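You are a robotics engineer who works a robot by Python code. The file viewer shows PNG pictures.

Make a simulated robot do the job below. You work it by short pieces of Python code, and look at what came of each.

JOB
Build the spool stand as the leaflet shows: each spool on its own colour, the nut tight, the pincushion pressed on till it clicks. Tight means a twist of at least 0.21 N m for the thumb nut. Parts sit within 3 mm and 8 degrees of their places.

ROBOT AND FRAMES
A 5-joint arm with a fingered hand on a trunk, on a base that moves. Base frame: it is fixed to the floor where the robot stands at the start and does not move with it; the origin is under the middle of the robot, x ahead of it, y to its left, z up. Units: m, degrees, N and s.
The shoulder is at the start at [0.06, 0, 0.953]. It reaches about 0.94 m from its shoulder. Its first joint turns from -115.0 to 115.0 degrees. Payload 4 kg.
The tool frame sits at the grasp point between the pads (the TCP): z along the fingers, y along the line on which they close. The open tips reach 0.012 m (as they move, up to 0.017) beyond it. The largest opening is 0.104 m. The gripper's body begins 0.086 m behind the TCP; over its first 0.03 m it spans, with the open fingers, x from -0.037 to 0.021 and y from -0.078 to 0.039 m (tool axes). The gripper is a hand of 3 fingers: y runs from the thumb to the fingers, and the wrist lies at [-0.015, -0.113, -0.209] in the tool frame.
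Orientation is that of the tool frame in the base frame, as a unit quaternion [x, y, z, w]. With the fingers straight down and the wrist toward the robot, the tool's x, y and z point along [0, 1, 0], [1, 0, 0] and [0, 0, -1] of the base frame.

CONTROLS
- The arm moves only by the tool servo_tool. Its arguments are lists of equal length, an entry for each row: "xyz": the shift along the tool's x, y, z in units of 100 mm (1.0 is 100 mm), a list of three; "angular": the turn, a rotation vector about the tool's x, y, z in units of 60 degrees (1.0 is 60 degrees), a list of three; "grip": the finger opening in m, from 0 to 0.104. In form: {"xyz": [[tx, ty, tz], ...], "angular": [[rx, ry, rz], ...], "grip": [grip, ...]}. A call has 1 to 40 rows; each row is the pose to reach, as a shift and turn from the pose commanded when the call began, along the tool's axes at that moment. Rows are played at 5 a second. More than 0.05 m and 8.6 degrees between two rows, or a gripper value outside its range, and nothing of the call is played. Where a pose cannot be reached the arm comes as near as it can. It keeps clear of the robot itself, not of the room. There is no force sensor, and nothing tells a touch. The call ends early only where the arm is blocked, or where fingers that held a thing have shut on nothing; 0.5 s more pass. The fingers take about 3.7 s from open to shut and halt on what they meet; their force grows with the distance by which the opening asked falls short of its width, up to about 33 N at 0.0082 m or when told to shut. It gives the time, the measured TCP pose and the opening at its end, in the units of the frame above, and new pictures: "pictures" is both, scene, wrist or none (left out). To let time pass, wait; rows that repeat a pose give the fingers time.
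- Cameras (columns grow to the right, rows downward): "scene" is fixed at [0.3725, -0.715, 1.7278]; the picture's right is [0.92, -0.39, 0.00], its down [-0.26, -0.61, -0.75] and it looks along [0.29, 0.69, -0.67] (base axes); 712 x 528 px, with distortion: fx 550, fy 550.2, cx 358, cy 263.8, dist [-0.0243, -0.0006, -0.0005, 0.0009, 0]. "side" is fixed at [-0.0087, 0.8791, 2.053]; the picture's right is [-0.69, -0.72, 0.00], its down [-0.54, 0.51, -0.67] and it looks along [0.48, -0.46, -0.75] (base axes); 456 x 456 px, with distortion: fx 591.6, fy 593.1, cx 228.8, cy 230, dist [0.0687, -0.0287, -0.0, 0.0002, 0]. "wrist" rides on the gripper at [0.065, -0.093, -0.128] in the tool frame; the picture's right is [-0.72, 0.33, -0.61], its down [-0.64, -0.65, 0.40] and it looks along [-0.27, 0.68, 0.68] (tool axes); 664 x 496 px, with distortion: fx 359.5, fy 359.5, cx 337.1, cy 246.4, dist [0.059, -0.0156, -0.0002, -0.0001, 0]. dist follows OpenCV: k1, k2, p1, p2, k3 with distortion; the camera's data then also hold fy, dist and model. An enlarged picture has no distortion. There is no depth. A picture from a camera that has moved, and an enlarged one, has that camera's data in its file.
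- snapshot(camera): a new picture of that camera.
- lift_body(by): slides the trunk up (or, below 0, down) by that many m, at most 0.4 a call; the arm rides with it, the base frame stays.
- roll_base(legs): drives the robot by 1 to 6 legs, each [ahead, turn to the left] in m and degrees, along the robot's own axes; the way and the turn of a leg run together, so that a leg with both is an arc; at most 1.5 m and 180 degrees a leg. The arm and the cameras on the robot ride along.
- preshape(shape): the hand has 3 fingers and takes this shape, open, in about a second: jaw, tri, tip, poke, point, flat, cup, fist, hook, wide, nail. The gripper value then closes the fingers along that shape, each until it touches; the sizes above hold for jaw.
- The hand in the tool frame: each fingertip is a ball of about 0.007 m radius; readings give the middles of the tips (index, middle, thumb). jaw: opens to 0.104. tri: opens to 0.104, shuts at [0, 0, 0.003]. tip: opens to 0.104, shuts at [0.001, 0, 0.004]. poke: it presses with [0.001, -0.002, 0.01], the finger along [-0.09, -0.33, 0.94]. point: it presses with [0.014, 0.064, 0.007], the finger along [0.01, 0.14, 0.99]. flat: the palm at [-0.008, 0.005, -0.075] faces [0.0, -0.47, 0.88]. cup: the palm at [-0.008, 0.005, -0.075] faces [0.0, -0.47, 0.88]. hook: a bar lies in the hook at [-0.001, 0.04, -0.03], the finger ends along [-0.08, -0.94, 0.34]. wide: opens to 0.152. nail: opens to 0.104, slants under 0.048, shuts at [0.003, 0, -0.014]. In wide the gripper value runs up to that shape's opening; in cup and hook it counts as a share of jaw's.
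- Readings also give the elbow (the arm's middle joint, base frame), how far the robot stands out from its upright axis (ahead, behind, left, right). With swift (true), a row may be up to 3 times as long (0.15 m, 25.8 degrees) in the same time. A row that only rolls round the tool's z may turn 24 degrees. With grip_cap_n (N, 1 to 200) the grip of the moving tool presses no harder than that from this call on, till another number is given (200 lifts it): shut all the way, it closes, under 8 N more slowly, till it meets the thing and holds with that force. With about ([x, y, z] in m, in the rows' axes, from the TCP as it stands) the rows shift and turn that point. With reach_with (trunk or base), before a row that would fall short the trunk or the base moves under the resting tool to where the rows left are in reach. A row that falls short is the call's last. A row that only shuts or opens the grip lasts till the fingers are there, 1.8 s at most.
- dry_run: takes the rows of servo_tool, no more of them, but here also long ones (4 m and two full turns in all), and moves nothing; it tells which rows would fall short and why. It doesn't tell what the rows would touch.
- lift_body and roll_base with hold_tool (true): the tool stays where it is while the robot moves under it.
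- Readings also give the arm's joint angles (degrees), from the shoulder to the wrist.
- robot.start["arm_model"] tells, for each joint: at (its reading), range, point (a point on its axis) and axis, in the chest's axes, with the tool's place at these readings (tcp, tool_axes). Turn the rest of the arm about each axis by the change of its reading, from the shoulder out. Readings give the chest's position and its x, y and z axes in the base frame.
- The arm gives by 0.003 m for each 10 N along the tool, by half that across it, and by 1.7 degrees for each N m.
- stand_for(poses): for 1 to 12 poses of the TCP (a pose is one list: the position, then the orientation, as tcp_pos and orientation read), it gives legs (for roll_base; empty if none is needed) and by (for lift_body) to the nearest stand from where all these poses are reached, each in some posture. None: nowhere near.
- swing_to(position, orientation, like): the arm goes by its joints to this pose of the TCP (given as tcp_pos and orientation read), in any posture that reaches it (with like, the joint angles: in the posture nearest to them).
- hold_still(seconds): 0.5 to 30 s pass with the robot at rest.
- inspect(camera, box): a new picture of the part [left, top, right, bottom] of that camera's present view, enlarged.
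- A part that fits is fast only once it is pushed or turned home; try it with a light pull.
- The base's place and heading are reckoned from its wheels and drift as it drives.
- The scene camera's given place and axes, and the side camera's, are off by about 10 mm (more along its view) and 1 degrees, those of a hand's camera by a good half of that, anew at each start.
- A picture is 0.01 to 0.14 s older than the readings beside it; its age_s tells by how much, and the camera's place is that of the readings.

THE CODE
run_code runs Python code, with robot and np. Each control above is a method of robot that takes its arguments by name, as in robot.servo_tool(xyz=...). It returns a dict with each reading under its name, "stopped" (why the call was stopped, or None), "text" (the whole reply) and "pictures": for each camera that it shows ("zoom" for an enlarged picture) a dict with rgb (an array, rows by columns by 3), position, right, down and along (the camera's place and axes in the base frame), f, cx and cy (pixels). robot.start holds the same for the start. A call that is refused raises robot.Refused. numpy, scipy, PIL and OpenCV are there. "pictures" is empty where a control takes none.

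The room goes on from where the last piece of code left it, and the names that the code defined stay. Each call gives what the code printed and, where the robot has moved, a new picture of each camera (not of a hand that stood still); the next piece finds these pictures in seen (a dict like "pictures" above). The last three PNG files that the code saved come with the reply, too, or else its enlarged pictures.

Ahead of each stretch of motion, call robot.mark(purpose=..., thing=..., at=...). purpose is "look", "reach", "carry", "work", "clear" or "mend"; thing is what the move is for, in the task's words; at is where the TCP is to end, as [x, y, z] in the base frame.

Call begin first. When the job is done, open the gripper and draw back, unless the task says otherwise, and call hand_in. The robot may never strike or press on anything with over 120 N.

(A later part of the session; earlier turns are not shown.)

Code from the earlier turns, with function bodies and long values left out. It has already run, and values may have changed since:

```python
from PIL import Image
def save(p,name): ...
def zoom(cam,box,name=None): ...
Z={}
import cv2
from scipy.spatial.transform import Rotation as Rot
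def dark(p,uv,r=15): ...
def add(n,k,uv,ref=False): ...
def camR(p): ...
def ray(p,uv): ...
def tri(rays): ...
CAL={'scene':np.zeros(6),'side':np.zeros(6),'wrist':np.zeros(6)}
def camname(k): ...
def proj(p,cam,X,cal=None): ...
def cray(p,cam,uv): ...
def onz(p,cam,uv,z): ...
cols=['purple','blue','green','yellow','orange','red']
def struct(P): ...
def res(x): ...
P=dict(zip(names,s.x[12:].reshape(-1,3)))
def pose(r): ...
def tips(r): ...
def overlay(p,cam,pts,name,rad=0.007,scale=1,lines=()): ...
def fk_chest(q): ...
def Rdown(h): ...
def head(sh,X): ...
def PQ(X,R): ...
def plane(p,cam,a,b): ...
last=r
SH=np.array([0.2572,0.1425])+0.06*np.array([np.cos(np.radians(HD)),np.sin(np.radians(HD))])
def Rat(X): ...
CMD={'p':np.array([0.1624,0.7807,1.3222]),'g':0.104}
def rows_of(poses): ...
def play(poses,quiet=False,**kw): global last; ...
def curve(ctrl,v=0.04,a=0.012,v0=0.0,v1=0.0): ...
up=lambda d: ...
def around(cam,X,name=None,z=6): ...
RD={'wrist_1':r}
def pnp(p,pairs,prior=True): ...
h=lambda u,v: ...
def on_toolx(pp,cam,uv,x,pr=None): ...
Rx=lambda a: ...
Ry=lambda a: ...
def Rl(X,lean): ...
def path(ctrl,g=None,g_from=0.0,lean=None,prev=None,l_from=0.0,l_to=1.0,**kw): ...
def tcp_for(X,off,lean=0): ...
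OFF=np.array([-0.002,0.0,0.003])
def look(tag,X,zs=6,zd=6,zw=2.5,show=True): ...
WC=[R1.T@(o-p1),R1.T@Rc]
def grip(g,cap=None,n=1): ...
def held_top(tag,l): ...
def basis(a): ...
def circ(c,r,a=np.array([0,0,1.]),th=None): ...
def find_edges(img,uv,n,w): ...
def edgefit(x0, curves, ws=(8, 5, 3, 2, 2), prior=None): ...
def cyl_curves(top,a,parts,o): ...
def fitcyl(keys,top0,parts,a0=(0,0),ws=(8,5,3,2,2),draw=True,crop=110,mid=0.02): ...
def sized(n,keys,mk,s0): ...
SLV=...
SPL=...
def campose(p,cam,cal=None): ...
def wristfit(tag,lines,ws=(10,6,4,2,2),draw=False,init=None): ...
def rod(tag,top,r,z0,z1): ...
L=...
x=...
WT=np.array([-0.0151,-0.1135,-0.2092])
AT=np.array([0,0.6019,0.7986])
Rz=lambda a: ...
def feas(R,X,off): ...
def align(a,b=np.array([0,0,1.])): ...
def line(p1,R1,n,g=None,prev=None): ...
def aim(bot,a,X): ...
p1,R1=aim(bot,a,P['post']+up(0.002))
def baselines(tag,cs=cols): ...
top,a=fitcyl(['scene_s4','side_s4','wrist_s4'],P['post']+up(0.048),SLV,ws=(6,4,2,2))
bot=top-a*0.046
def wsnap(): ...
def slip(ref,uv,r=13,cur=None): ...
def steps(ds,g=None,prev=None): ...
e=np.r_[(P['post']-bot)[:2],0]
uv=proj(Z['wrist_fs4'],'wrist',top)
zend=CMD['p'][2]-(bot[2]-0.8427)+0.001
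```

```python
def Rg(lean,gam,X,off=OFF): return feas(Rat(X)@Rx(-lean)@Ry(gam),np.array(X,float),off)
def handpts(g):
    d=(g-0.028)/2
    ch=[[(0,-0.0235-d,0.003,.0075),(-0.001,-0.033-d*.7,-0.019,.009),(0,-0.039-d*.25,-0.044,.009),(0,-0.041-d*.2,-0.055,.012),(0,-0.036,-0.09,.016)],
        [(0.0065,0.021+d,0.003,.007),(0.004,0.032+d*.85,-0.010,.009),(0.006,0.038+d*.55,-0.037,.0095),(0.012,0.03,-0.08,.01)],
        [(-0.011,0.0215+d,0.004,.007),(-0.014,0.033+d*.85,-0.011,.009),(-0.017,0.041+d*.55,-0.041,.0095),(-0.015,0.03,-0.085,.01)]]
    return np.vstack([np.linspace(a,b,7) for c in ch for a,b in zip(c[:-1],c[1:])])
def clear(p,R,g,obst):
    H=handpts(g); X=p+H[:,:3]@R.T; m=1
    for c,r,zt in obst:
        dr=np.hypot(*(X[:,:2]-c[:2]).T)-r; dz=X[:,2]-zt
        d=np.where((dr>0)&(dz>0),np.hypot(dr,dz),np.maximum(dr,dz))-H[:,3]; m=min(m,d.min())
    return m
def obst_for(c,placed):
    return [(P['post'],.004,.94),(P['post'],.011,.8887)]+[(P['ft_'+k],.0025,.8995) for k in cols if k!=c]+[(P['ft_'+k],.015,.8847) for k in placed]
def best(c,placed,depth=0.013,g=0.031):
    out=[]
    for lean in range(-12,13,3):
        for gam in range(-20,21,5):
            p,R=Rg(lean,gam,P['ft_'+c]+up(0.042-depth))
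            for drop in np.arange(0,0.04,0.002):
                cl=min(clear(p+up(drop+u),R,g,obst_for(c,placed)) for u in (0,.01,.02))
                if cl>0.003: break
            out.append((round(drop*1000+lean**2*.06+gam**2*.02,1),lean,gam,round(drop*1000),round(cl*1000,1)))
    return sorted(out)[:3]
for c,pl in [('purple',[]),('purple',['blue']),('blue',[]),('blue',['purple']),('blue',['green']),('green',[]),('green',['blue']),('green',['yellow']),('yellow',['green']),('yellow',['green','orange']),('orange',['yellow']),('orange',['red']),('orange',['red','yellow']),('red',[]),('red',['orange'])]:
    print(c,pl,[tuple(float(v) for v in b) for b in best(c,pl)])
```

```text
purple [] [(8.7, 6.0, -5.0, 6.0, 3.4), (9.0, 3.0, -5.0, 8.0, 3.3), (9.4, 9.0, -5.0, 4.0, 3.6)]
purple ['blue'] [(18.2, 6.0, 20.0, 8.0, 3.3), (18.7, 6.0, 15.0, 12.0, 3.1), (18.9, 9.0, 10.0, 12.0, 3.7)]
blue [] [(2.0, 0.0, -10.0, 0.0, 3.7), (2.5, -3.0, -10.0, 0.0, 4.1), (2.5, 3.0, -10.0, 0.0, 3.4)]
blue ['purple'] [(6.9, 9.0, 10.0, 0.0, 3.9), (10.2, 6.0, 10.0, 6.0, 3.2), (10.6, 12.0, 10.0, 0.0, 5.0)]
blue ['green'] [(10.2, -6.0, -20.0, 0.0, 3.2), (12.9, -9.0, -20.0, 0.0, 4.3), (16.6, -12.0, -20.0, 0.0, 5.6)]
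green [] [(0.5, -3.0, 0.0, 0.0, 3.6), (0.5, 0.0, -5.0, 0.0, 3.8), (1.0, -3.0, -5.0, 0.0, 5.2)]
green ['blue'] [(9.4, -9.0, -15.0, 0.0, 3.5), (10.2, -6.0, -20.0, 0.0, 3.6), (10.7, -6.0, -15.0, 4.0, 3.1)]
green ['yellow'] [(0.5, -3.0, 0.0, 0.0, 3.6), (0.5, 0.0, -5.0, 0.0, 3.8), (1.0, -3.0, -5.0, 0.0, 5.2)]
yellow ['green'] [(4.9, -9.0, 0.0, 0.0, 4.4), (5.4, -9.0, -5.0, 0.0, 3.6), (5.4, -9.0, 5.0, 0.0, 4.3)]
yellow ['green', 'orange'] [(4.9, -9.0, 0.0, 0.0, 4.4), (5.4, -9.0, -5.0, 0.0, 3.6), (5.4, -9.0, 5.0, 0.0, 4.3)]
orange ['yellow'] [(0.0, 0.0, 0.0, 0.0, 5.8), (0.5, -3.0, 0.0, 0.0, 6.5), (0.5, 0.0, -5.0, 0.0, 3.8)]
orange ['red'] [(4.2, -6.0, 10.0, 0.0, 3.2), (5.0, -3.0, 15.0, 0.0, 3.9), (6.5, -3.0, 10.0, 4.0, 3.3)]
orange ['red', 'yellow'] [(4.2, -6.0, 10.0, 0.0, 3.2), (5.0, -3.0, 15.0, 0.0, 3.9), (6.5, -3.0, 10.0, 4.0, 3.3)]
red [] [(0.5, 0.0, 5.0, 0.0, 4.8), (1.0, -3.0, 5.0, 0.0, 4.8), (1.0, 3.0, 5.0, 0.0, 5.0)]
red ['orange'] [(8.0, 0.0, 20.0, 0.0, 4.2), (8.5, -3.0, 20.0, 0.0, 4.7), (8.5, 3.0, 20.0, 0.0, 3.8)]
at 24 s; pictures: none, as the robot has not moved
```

```python
OFF=np.array([-0.002,-0.0003,0.003]); BIAS=np.array([-0.0022,0.002,-0.0006])
def travel(ctrl,R1,g=None,g_from=0.0,s0=0.2,s1=0.85,prev=None,**kw):
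    p0,R0,g0=prev[-1] if prev else (CMD['p'],CMD['R'],CMD['g'])
    X=curve([p0]+list(ctrl),**kw); n=len(X)
    A=Rat(p0).T@R0; B=Rat(X[-1]).T@R1; rv=Rot.from_matrix(A.T@B).as_rotvec(); out=[]
    for i,x in enumerate(X):
        s=np.clip(((i+1)/n-s0)/(s1-s0),0,1); s=s*s*(3-2*s)
        out.append((x,feas(Rat(x)@A@Rot.from_rotvec(rv*s).as_matrix(),x,np.zeros(3))[1],g0 if (g is None or i<g_from*n) else g))
    return (prev or [])+out
def via(p0,p1,z0,z1,zt):
    # straight up to z0, arch at zt, straight down from z1
    a=lambda p,z: np.r_[p[:2],z]
    return [a(p0,max(2*z0-zt,p0[2]+0.002)),a(p0,zt),a(p1,zt),a(p1,max(2*z1-zt,p1[2]+0.002)),p1]
GR={'purple':(9,-5),'blue':(9,10),'green':(-9,-14),'yellow':(-10,0),'orange':(0,0),'red':(0,18)}
robot.mark(purpose='clear',thing='sleeve',at=np.r_[CMD['p'][:2],0.96].tolist())
grip(0.026)
t,Rt=Rg(*GR['purple'],P['purple']-up(0.013))
robot.mark(purpose='reach',thing='purple spool',at=t.tolist())
ps=travel(via(CMD['p'],t,0.955,0.90,0.99),Rt,g=0.042,g_from=0.3,s0=0.25,s1=0.8,a=0.009)
print(np.array([p for p,_,_ in ps]))
print(min(clear(p,R,g,[(P['post'],.004,.94)]) for p,R,g in ps),min(clear(p,R,g,[(P[c],.015,.8704) for c in cols]) for p,R,g in ps))
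```

```text
t 25.2 cmd [ 0.71   -0.0868  0.8788] err mm [ 0.2 -1.4  0.8] deg [-0.08  0.01  0.09] gap 0.0258 q [67.6, 20.9, 0.0, 132.3, 0.0, -15.8, -2.1] chest z 1.0718 stopped None
[[0.0058, 0.0197, 0.004], [-0.011, 0.0201, 0.0041], [0.0006, -0.0219, 0.0035]]
[[ 0.71   -0.0868  0.8836]
 [ 0.71   -0.0868  0.8971]
 [ 0.71   -0.0868  0.9191]
 [ 0.71   -0.0868  0.9497]
 [ 0.7235 -0.0651  0.9725]
 [ 0.7438 -0.0325  0.98  ]
 [ 0.7643  0.0005  0.9841]
 [ 0.7849  0.0336  0.9867]
 [ 0.8055  0.0668  0.9883]
 [ 0.8262  0.1     0.9893]
 [ 0.8468  0.1332  0.9899]
 [ 0.8675  0.1664  0.99  ]
 [ 0.8881  0.1996  0.9897]
 [ 0.9088  0.2328  0.9886]
 [ 0.9294  0.266   0.9867]
 [ 0.95    0.2991  0.9835]
 [ 0.9705  0.332   0.9786]
 [ 0.9907  0.3646  0.9708]
 [ 1.01    0.3956  0.9572]
 [ 1.0225  0.4157  0.9294]
 [ 1.0226  0.4159  0.8992]
 [ 1.0226  0.4159  0.8776]
 [ 1.0226  0.4159  0.8646]
 [ 1.0226  0.4159  0.8602]]
0.007580203056488936 0.00703340705451785
at 25 s; pictures: scene, wrist, side
```

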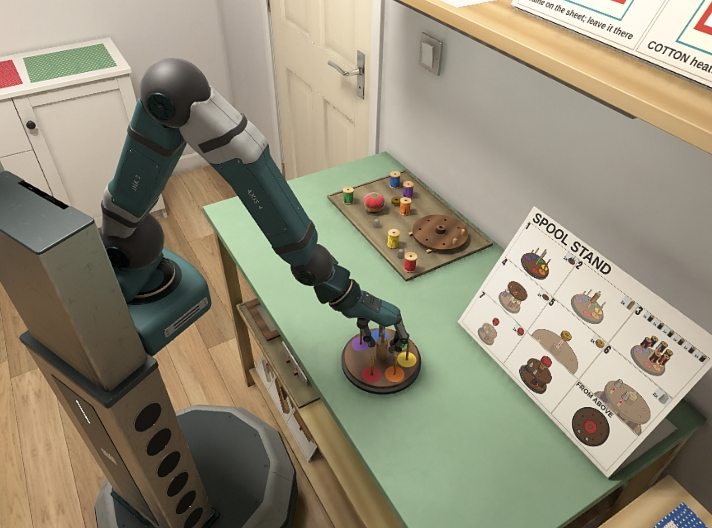

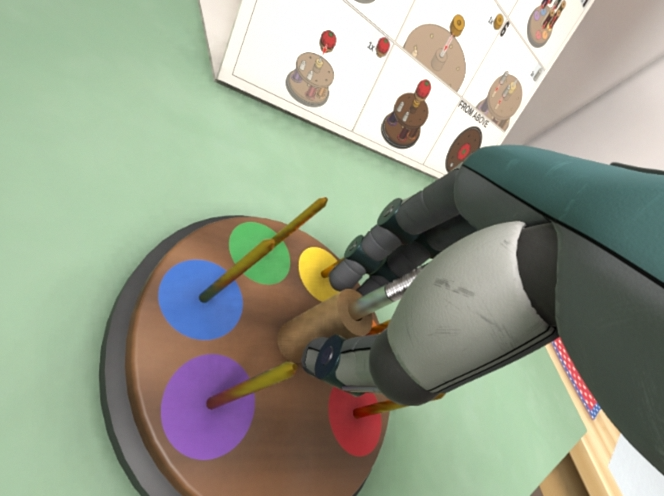

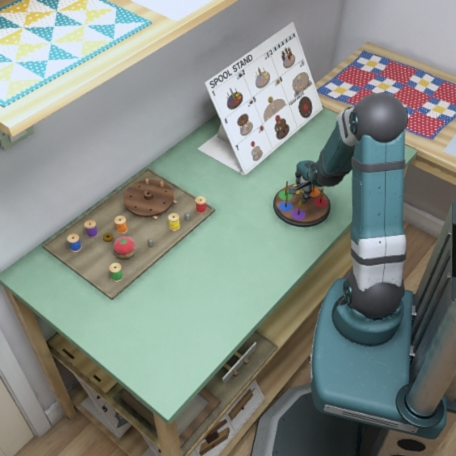

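```python
def via(p0,p1,z0,z1,zt):
    a=lambda p,z: np.r_[p[:2],z]
    return [a(p0,max(2*z0-zt,p0[2]+0.002)),a(p0,zt),a((p0+p1)/2,zt),a(p1,zt),a(p1,max(2*z1-zt,p1[2]+0.002)),p1]
ps=travel(via(CMD['p'],t,0.945,0.90,0.985),Rt,g=0.042,g_from=0.3,s0=0.25,s1=0.8,a=0.008)
play(ps)
look('p1',P['purple'],zw=1.6)
def toplines(ns): return [circ(P[n],r) for n in ns for r in (0.015,0.00325)]
wristfit('p1',toplines(['purple','blue','orange'])+[circ(P['nut'],0.0042)],ws=(6,4,2,2))
o,Rc=Z['wrist_p1']['pose']; print('spool in tool',WC[0]+WC[1]@Rc.T@(P['purple']-up(0.013)-o),last['fingertips'])
```

```text
t 31.2 cmd [1.0226 0.4159 0.8602] err mm [ 2.9 -0.9  1.6] deg [0.4  0.06 0.06] gap 0.0409 q [15.4, 56.8, 0.0, 68.8, 0.0, 8.6, -7.0] chest z 1.0718 stopped None
edgefit n 213 inl 148 med 0.32
wrist shift mm [  1.7 -10.7   4.1] deg [ 3.28 -3.48 -2.02]
spool in tool [-0.0035 -0.0026  0.0036] [[0.0064, 0.0275, 0.0037], [-0.0107, 0.0278, 0.0036], [-0.0001, -0.029, 0.0022]]
at 31 s; pictures: scene, wrist, side, a.png, b.png, c.png
```

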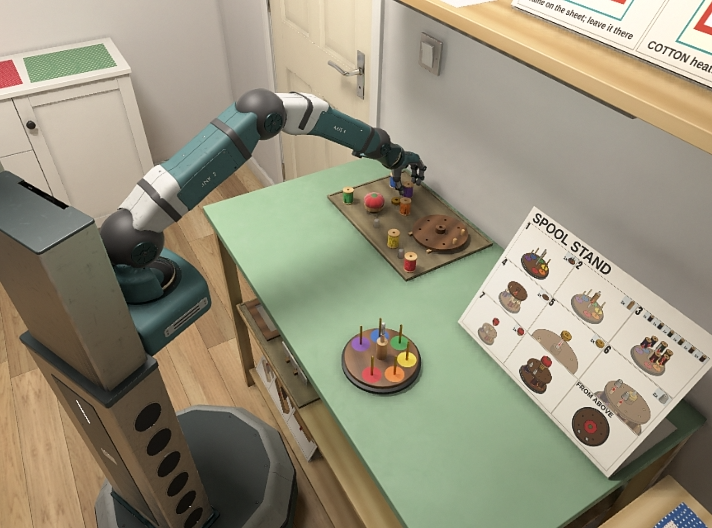

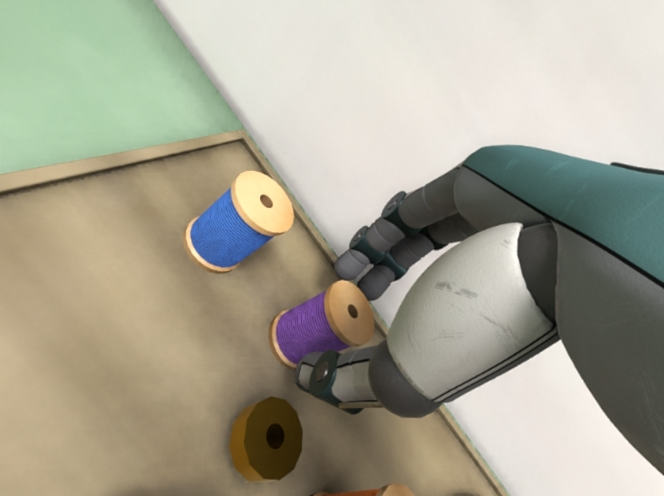

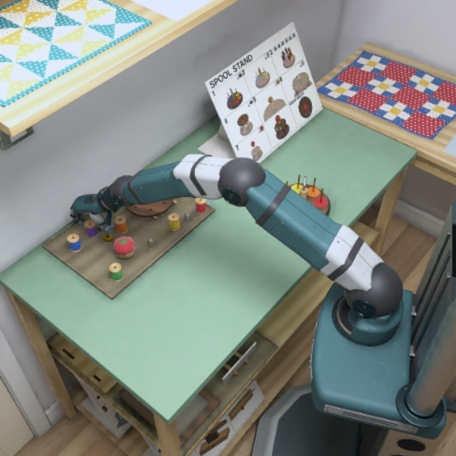

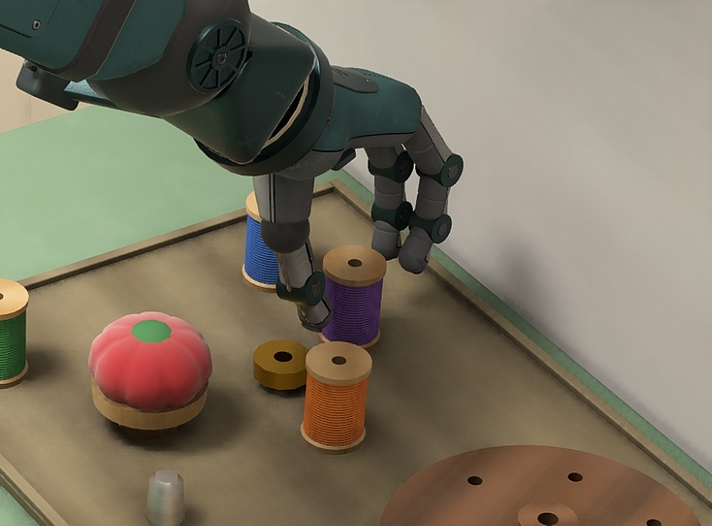

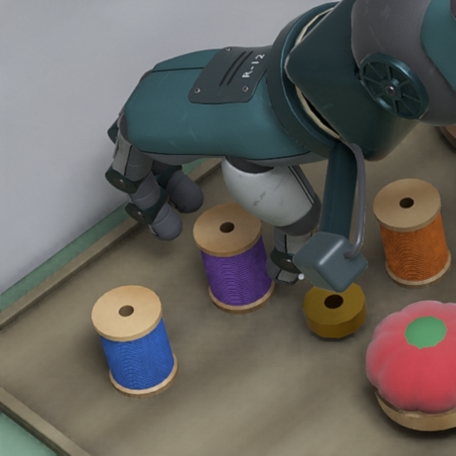

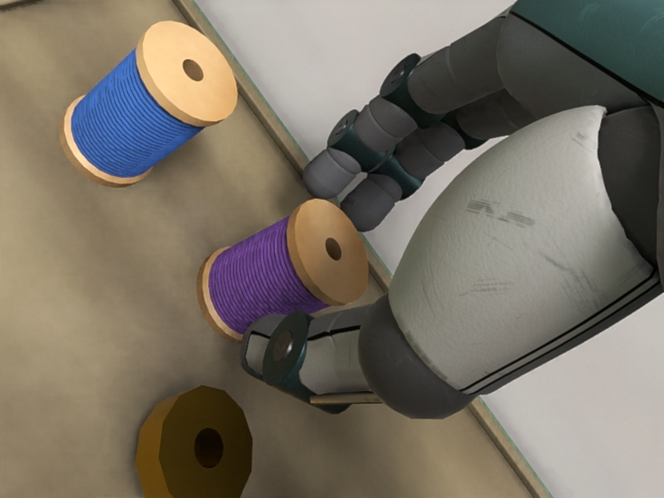

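```python
def carry_spool(c,tag):
    grip(0.0,10)
    off=CMD['R'].T@(P[c]-up(0.042)-CMD['p'])+CMD['R'].T@PICKC
    X=np.r_[P['ft_'+c][:2],0.8995+0.008]-BIAS
    t,Rt=feas(CMD['R'],X,off)
    robot.mark(purpose='carry',thing=c+' spool',at=(t-up(0.062)).tolist())
    play(travel(via(CMD['p'],t,0.915,t[2]+0.01,0.995),Rt,a=0.009))
    look(tag,X+up(0.012),zw=1.6)
PICKC=np.zeros(3)
carry_spool('purple','p2')
def measure_spool(c,tag,free,placed,ws=(12,8,5,3,2,2)):
    cm=RD[tag][0]
    wristfit(tag,baselines(tag,free)+rod(tag,P['post'],0.004,0.004,0.045)+rod(tag,P['post'],0.011,0.055,0.09),init=(cm['p']+BIAS+cm['R']@WC[0],cm['R']@WC[1]))
    top,a=fitcyl(['scene_'+tag,'side_'+tag,'wrist_'+tag],np.r_[P['ft_'+c][:2],0.8995+0.05],SPL,ws=ws); bot=top-a*0.042
    print('axis',a,'bot-pin mm',((bot-np.r_[P['ft_'+c][:2],0.8995])*1000).round(1)); return bot,a
bot,a=measure_spool('purple','p2',cols,[])
```

```text
t 32.9 cmd [1.0226 0.4159 0.8602] err mm [ 2.8 -1.   1.3] deg [0.4  0.06 0.06] gap 0.0222 q [15.4, 56.8, 0.0, 68.8, 0.0, 8.6, -7.0] chest z 1.0718 stopped None
[[0.0061, 0.0193, 0.0037], [-0.0108, 0.016, 0.0032], [-0.0012, -0.0186, 0.0034]]
t 38.0 cmd [ 0.683  -0.0416  0.9399] err mm [ 0.4 -1.   3.2] deg [-0.18 -0.04 -0.34] gap 0.02 q [64.3, 5.0, 0.0, 142.1, 0.0, -13.4, -7.0] chest z 1.0718 stopped None
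edgefit n 909 inl 668 med 0.25
wrist shift mm [ 0.6 -0.9  1.3] deg [ 0.25  0.18 -0.28]
edgefit n 461 inl 393 med 0.25
axis [-0.0398  0.035   0.9986] bot-pin mm [4.2 2.3 9.7]
at 38 s; pictures: scene, wrist, side, b.png, c.png, fit.png
```

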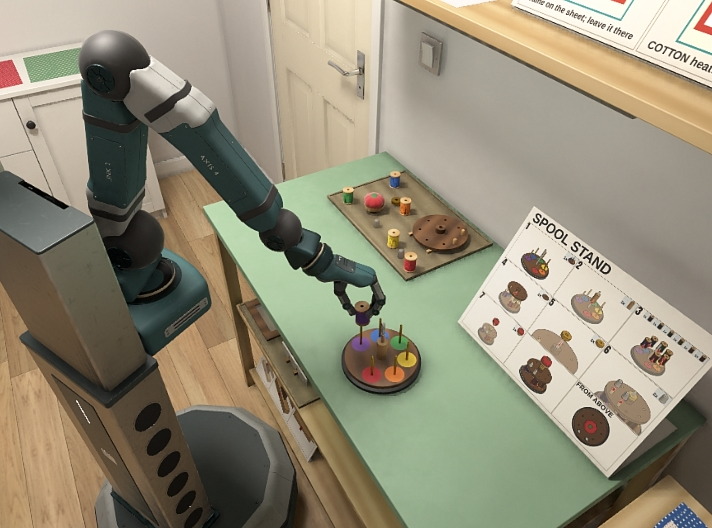

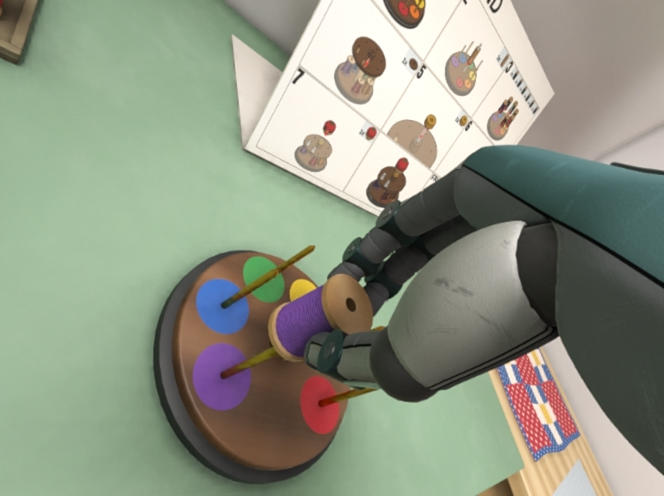

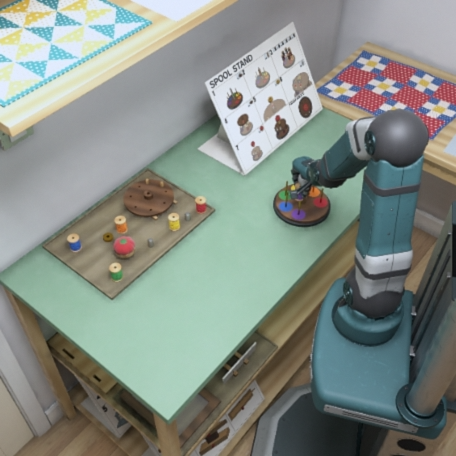

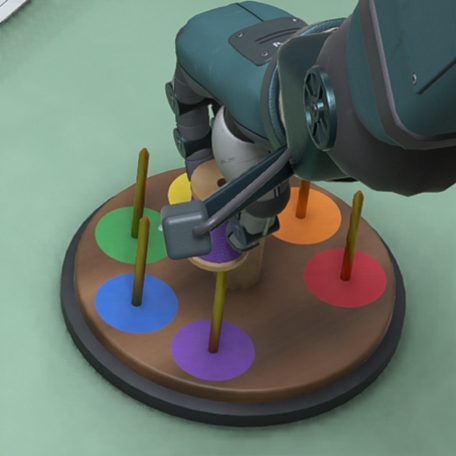

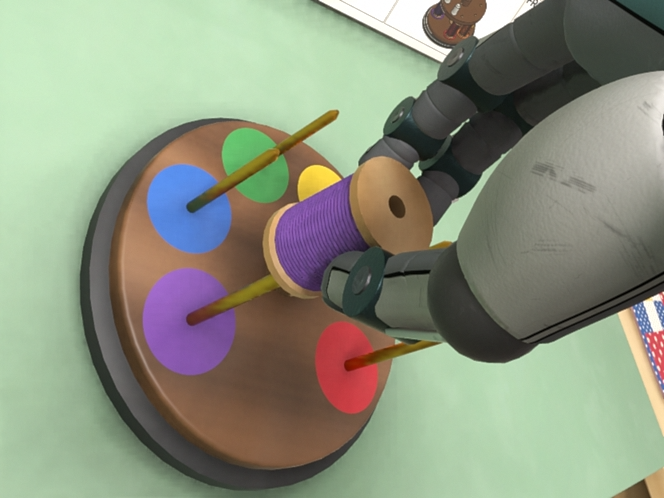

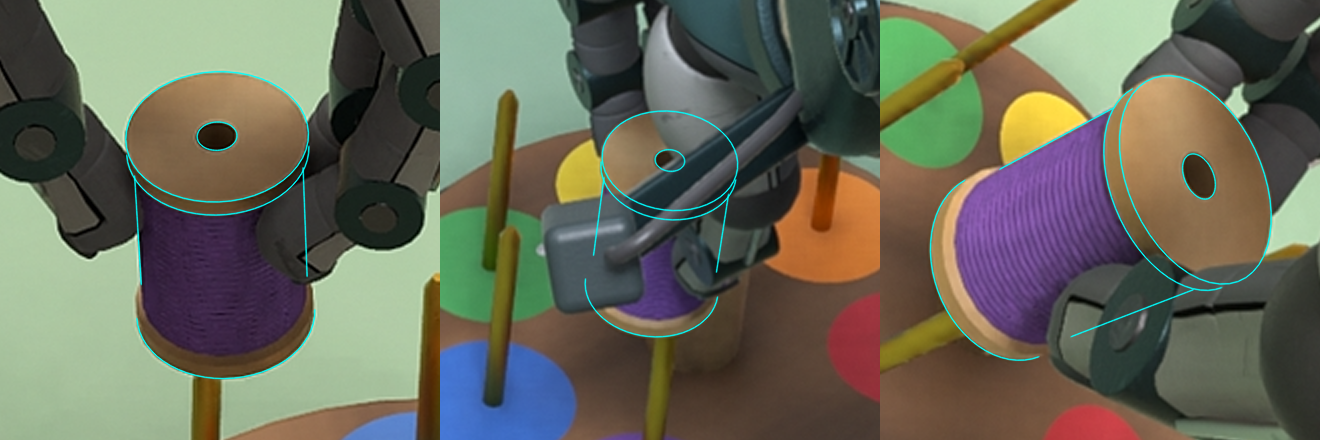

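```python
GREL=0.031
def insert_spool(c,tag,bot,a,placed):
    X=np.r_[P['ft_'+c][:2],0.8995+0.002]
    p1,R1=aim(bot,a,X); pf=Z['wrist_f'+tag]; top=bot+a*0.042
    o,Rc=pf['pose']; d=o-top; d[2]=0; uv=proj(pf,'wrist',top+0.015*d/np.linalg.norm(d))
    ptrue=o-Rc@WC[1].T@WC[0]; b=ptrue-CMD['p']; print('bias',(b*1000).round(1))
    full=X[2]-0.8427
    for drop in np.arange(0.001,0.04,0.001):
        cl=min(clear(p1+b-up(full-drop-u),R1,GREL,obst_for(c,placed)) for u in (0,.01,.02))
        if cl>0.003: break
    print('gap left',drop,'clear',cl)
    ps=steps([up(-0.002),up(-0.005),up(-0.010)],prev=line(p1,R1,3))
    play(ps)
    if slip(pf,uv,r=11)<4:
        play(steps(curve([[0,0,0],[0,0,-(full-drop-0.010)]],v=0.012,a=0.005))); slip(pf,uv,r=11)
    look(tag+'i',P['ft_'+c]+up(0.04),zw=1.6)
insert_spool('purple','p2',bot,a,[])
```

```text
bias [-1.   0.8  1.5]
gap left 0.039 clear 0.0019007130392618924
t 39.5 cmd [ 0.6799 -0.0449  0.9221] err mm [ 1.4 -0.5  1.4] deg [-0.02  0.07 -0.11] gap 0.02 q [65.0, 7.9, 0.0, 140.8, 0.0, -11.9, -6.0] chest z 1.0718 stopped None
slip px 0 0 0.98
t 41.2 cmd [ 0.6799 -0.0449  0.9123] err mm [3.6 1.3 1.7] deg [-0.12  0.02 -0.21] gap 0.0211 q [64.8, 9.7, 0.0, 141.0, 0.0, -14.0, -5.9] chest z 1.0718 stopped None
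slip px -1 -1 0.98
at 41 s; pictures: scene, wrist, side, a.png, b.png, c.png
```

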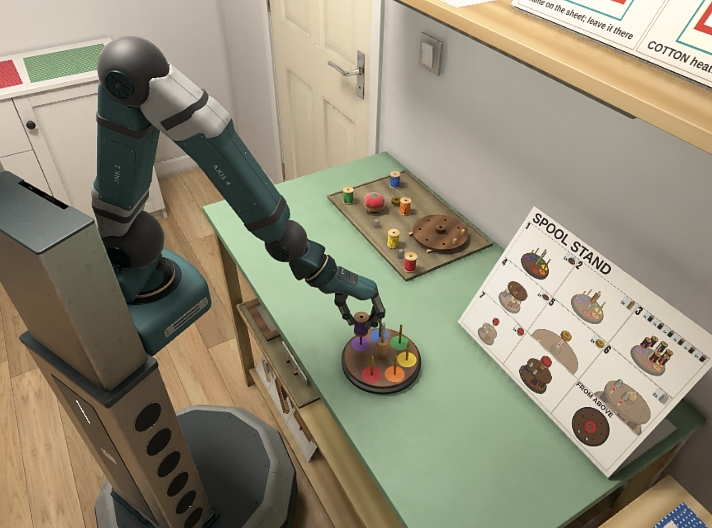

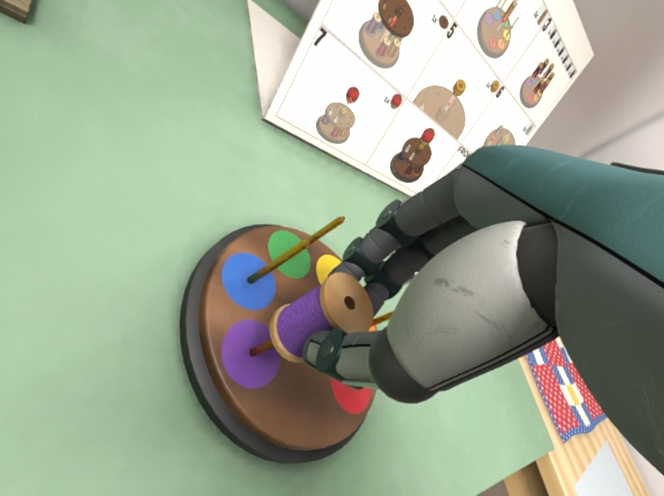

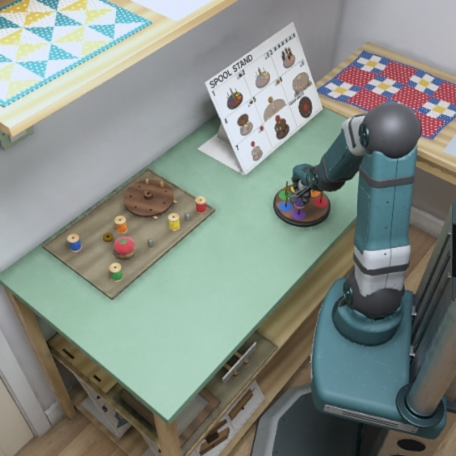

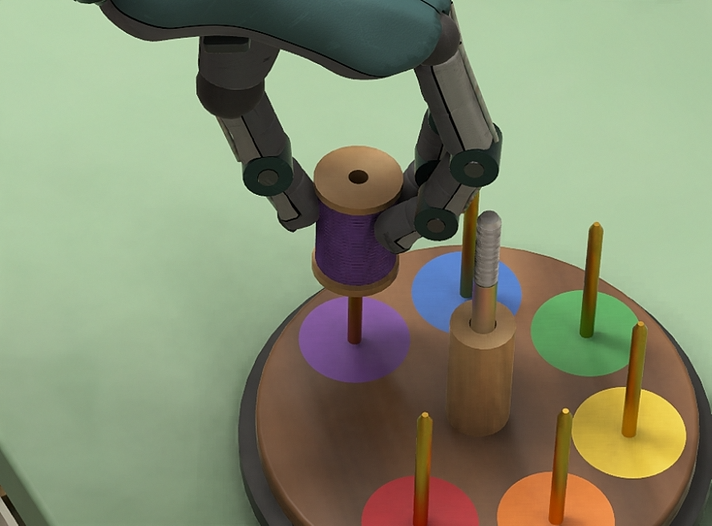

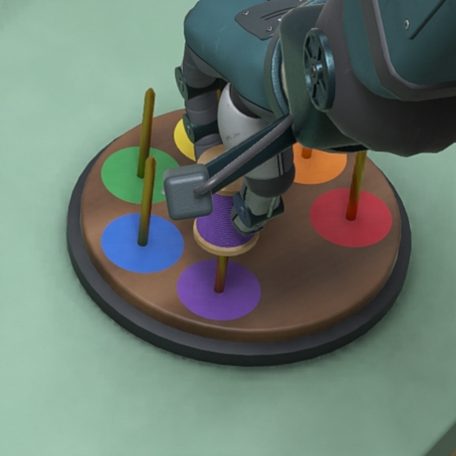

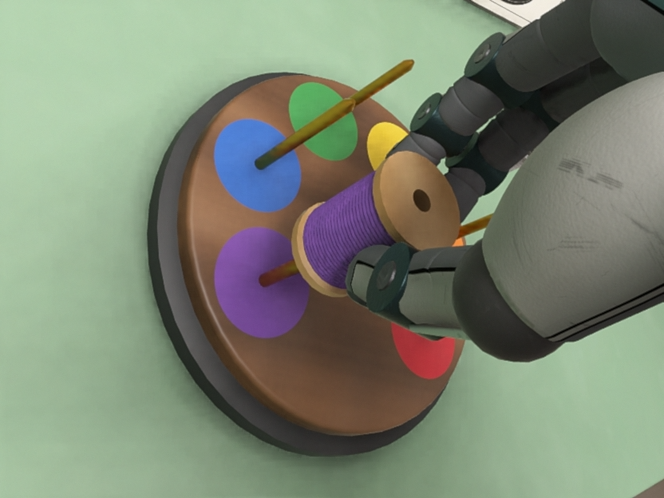

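```python
def truepose(tag,free):
    cm=RD[tag][0]
    wristfit(tag,baselines(tag,free)+[circ(np.r_[P['post'][:2],0.8427],0.0765)][:0],ws=(6,4,2,2),init=(cm['p']+BIAS+cm['R']@WC[0],cm['R']@WC[1]))
    o,Rc=Z['wrist_'+tag]['pose']; R=Rc@WC[1].T; p=o-R@WC[0]; print('true-cmd',((p-cm['p'])*1000).round(1)); return p,R
pt,Rtr=truepose('p2i',cols)
for d in np.arange(0,0.04,0.005): print(round(d,3),[round(1000*clear(pt-up(d),Rtr,g,obst_for('purple',[])),1) for g in (0.021,0.027,0.031)])
H=handpts(0.021); k='scene_p2i'; im=cv2.resize(Z[k]['rgb'],None,fx=2,fy=2,interpolation=cv2.INTER_CUBIC); o,Rc=campose(Z[k],'scene')
for hh in H[::3]:
    X=pt+Rtr@hh[:3]; uv=proj(Z[k],'scene',X)*2; cv2.circle(im,(int(uv[0]),int(uv[1])),int(2*hh[3]*Z[k]['f']/((X-o)@Rc)[2]),(255,0,0),1)
Image.fromarray(im).save('a.png')
```

```text
edgefit n 695 inl 540 med 0.24
wrist shift mm [1.4 0.1 1.2] deg [ 0.09  0.01 -0.14]
true-cmd [-0.5  2.   0.8]
0.0 [np.float64(5.2), np.float64(3.9), np.float64(3.1)]
0.005 [np.float64(4.4), np.float64(3.3), np.float64(2.5)]
0.01 [np.float64(3.7), np.float64(2.6), np.float64(1.9)]
0.015 [np.float64(3.0), np.float64(2.0), np.float64(1.3)]
0.02 [np.float64(2.3), np.float64(1.3), np.float64(0.8)]
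0.025 [np.float64(2.3), np.float64(1.3), np.float64(0.8)]
0.03 [np.float64(2.3), np.float64(1.3), np.float64(0.8)]
0.035 [np.float64(1.4), np.float64(-0.1), np.float64(-0.9)]
at 41 s; pictures: a.png
```

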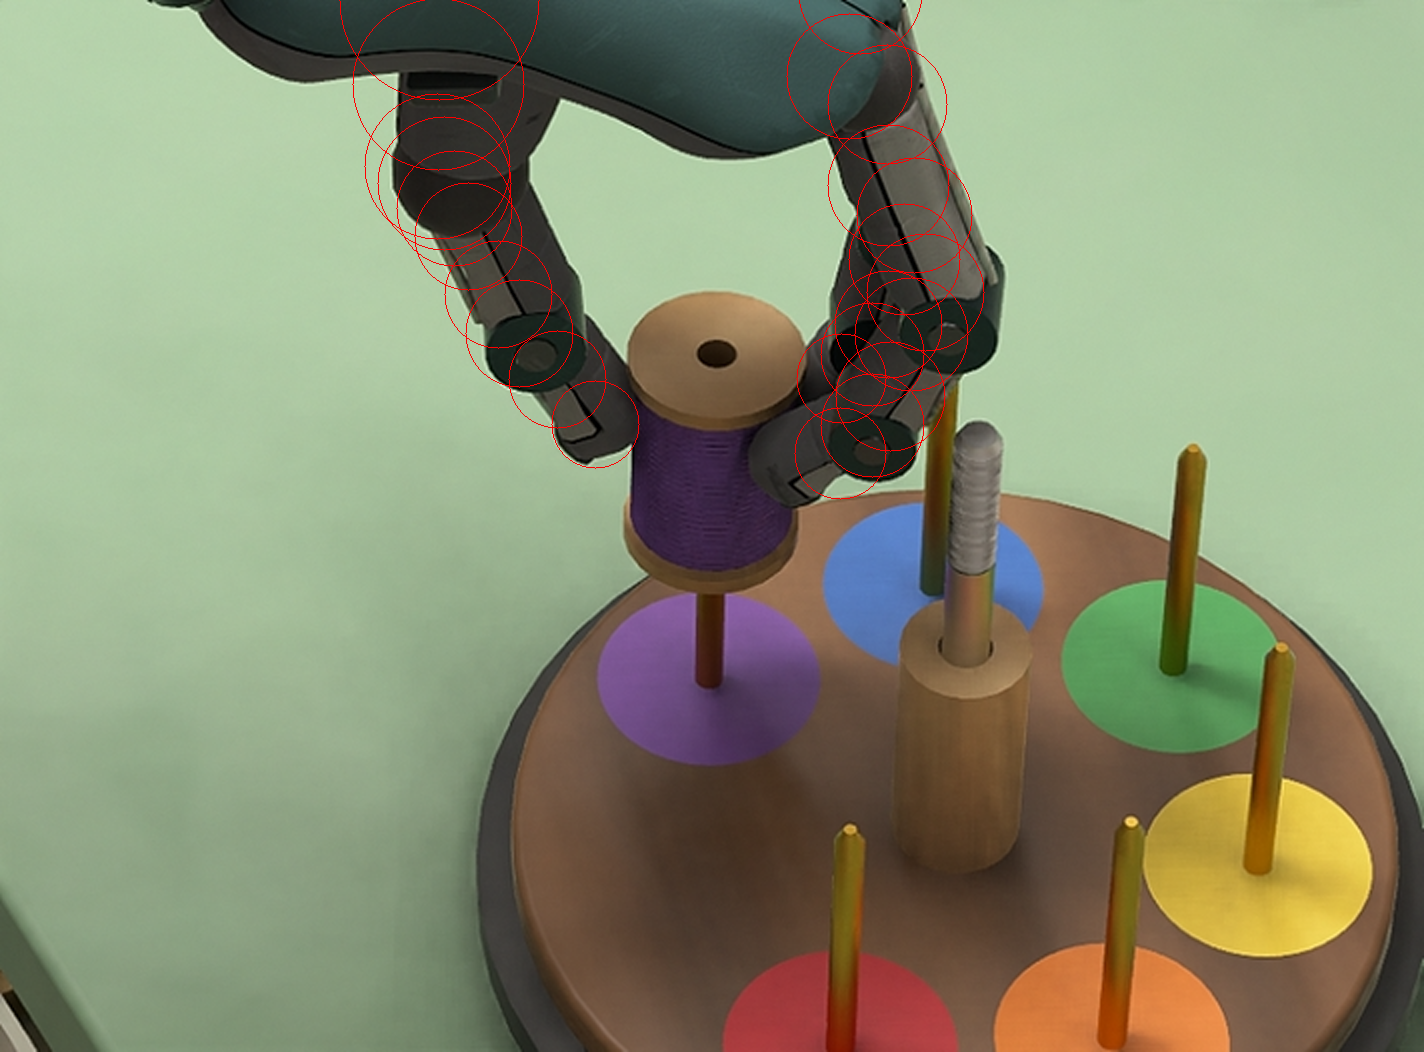

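```python
for nm,uv,xs in [('mid pip',h(948,340),(-0.023,-0.026)),('mid dip',h(871,451),(-0.02,-0.023)),('th ip',h(536,355),(-0.007,-0.009)),('th mcp',h(462,175),(-0.002,0.002))]:
    print(nm,[on_toolx(Z['scene_p2i'],'scene',uv,x,(pt,Rtr)) for x in xs])
print('post top in tool',Rtr.T@(P['post']-pt),Rtr.T@(P['post']+up(0.02)-pt),last['fingertips'])
top,a=fitcyl(['scene_p2i','side_p2i','wrist_p2i'],P['ft_purple']+up(0.081),SPL,ws=(6,4,2,2),draw=False); print(top-P['ft_purple'],a,Rtr.T@(top-a*0.013-pt))
```

```text
mid pip [array([-0.023 ,  0.0425, -0.0362]), array([-0.026 ,  0.0428, -0.039 ])]
mid dip [array([-0.02  ,  0.028 , -0.0092]), array([-0.023 ,  0.0284, -0.012 ])]
th ip [array([-0.007 , -0.0272, -0.0197]), array([-0.009 , -0.0268, -0.0215])]
th mcp [array([-0.002 , -0.0361, -0.055 ]), array([ 0.002 , -0.0369, -0.0515])]
post top in tool [-0.028   0.0466 -0.0199] [-0.0294  0.0487 -0.0398] [[0.0062, 0.0184, 0.0041], [-0.0106, 0.0135, 0.0033], [0.0005, -0.0193, 0.0025]]
edgefit n 445 inl 385 med 0.25
[0.0011 0.002  0.0806] [0.029  0.0405 0.9988] [ 0.0032 -0.0002  0.0026]
at 41 s; pictures: none, as the robot has not moved
```

```python
def handpts(g):
    d=(g-0.028)/2
    ch=[[(0,-0.0235-d,0.003,.0075),(-0.001,-0.031-d*.8,-0.019,.0085),(0,-0.036-d*.5,-0.044,.009),(0,-0.038-d*.4,-0.055,.011),(0,-0.034,-0.09,.015)],
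        [(0.0065,0.021+d,0.003,.007),(0.004,0.032+d*.85,-0.010,.009),(0.006,0.040+d*.3,-0.037,.0095),(0.012,0.03,-0.08,.01)],
        [(-0.011,0.0215+d,0.004,.007),(-0.014,0.033+d*.85,-0.011,.009),(-0.017,0.044+d*.3,-0.038,.0095),(-0.015,0.032,-0.085,.01)]]
    return np.vstack([np.linspace(a,b,7) for c in ch for a,b in zip(c[:-1],c[1:])])
e=np.array([-0.0005,-0.0008,0])
play(steps([e+up(-0.004),e+up(-0.009),e+up(-0.012)]))
robot.mark(purpose='clear',thing='purple spool',at=np.r_[CMD['p'][:2],0.96].tolist())
grip(0.031)
look('p3',P['ft_purple']+up(0.04),zw=1.6)
```

```text
t 42.2 cmd [ 0.6794 -0.0457  0.9003] err mm [ 1.3 -0.  -0.6] deg [-0.02  0.07 -0.11] gap 0.02 q [64.9, 11.8, 0.0, 141.4, 0.0, -16.5, -6.0] chest z 1.0718 stopped None
t 43.2 cmd [ 0.6794 -0.0457  0.9003] err mm [ 1.2  0.1 -0.5] deg [-0.02  0.07 -0.11] gap 0.0299 q [64.9, 11.8, 0.0, 141.4, 0.0, -16.4, -6.0] chest z 1.0718 stopped None
[[0.0061, 0.023, 0.0039], [-0.0108, 0.021, 0.0033], [0.0, -0.0231, 0.0024]]
at 43 s; pictures: scene, wrist, side, a.png, b.png, c.png
```

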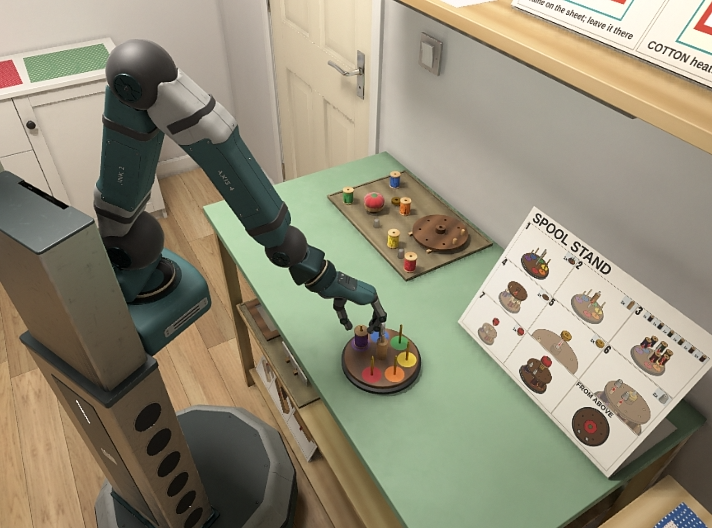

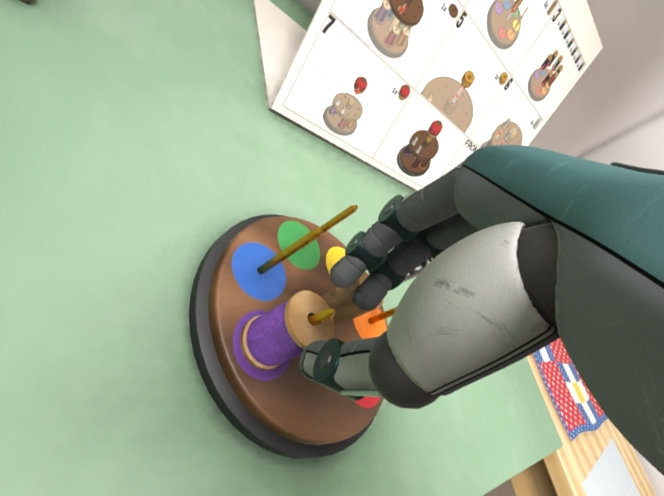

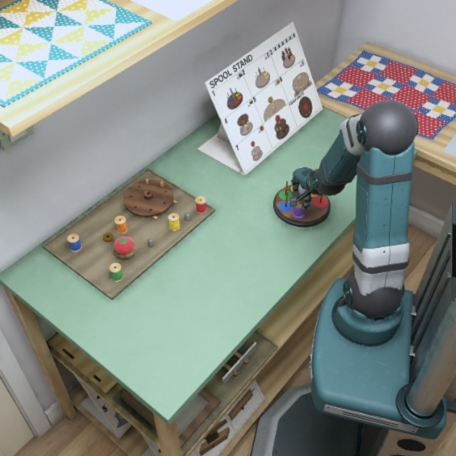

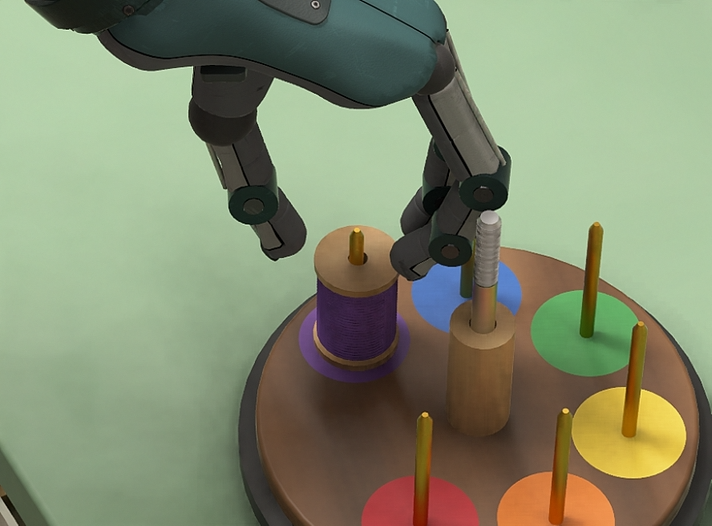

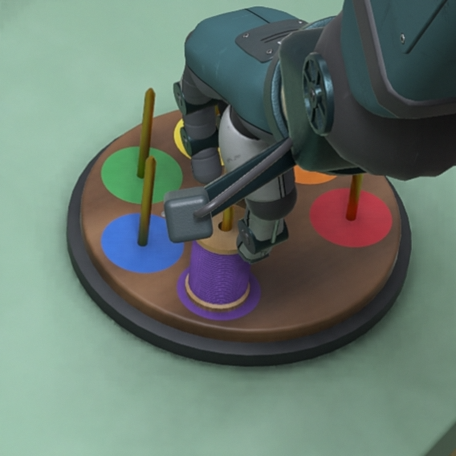

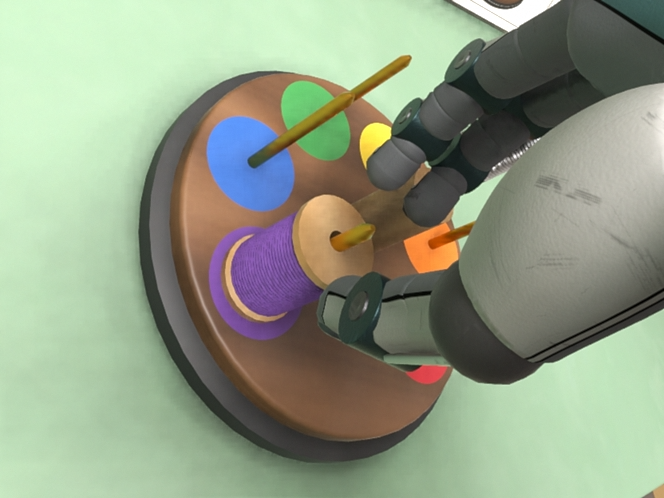

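```python
for c,pl in [('blue',['purple']),('green',['blue']),('yellow',['green']),('orange',['yellow']),('red',['orange'])]:
    print(c,pl,[tuple(float(v) for v in b) for b in best(c,pl,g=0.03)])
OFF=np.array([-0.0015,-0.0003,0.003]); TB=np.array([0.0015,0.0005,0.0005]); PICKC=-TB
def reach_spool(c):
    t,Rt=Rg(*GR[c],P[c]-up(0.013)-TB,OFF)
    robot.mark(purpose='reach',thing=c+' spool',at=t.tolist())
    ps=travel(via(CMD['p'],t,0.945,0.895,0.985),Rt,g=0.039,g_from=0.3,s0=0.25,s1=0.8,a=0.008)
    left=cols[cols.index(c):]
    c1=min(clear(p+BIAS,R,g,[(P['post'],.004,.94)]) for p,R,g in ps[2:]); c2=min(clear(p+TB,R,g,[(P[k],.015,.8704) for k in left]+[(P['cush'],.03,.879),(P['th1'],.009,.85),(P['th2'],.009,.85)]) for p,R,g in ps)
    print('clearances',c1,c2); assert c2>0.003
    play(ps)
GR['blue']=(8,10)
reach_spool('blue'); look('b1',P['blue'],zw=1.6)
```

```text
blue ['purple'] [(6.9, 9.0, 10.0, 0.0, 3.8), (10.2, 6.0, 10.0, 6.0, 3.2), (10.6, 12.0, 10.0, 0.0, 5.3)]
green ['blue'] [(8.7, -6.0, -15.0, 2.0, 3.1), (9.4, -9.0, -15.0, 0.0, 4.0), (10.2, -6.0, -20.0, 0.0, 4.0)]
yellow ['green'] [(2.2, -6.0, 0.0, 0.0, 4.9), (2.7, -6.0, -5.0, 0.0, 4.3), (2.7, -6.0, 5.0, 0.0, 4.8)]
orange ['yellow'] [(0.0, 0.0, 0.0, 0.0, 7.2), (0.5, -3.0, 0.0, 0.0, 8.2), (0.5, 0.0, -5.0, 0.0, 5.8)]
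red ['orange'] [(6.7, -6.0, 15.0, 0.0, 3.1), (8.0, 0.0, 20.0, 0.0, 4.4), (8.5, -3.0, 20.0, 0.0, 4.9)]
clearances 0.007135195628478462 0.005498614837475021
t 48.8 cmd [1.0111 0.4748 0.8601] err mm [ 3.8  0.8 -1.1] deg [0.12 0.15 0.23] gap 0.0362 q [11.7, 58.4, 0.0, 66.8, 0.0, 8.9, 14.1] chest z 1.0718 stopped None
at 49 s; pictures: scene, wrist, side, a.png, b.png, c.png
```

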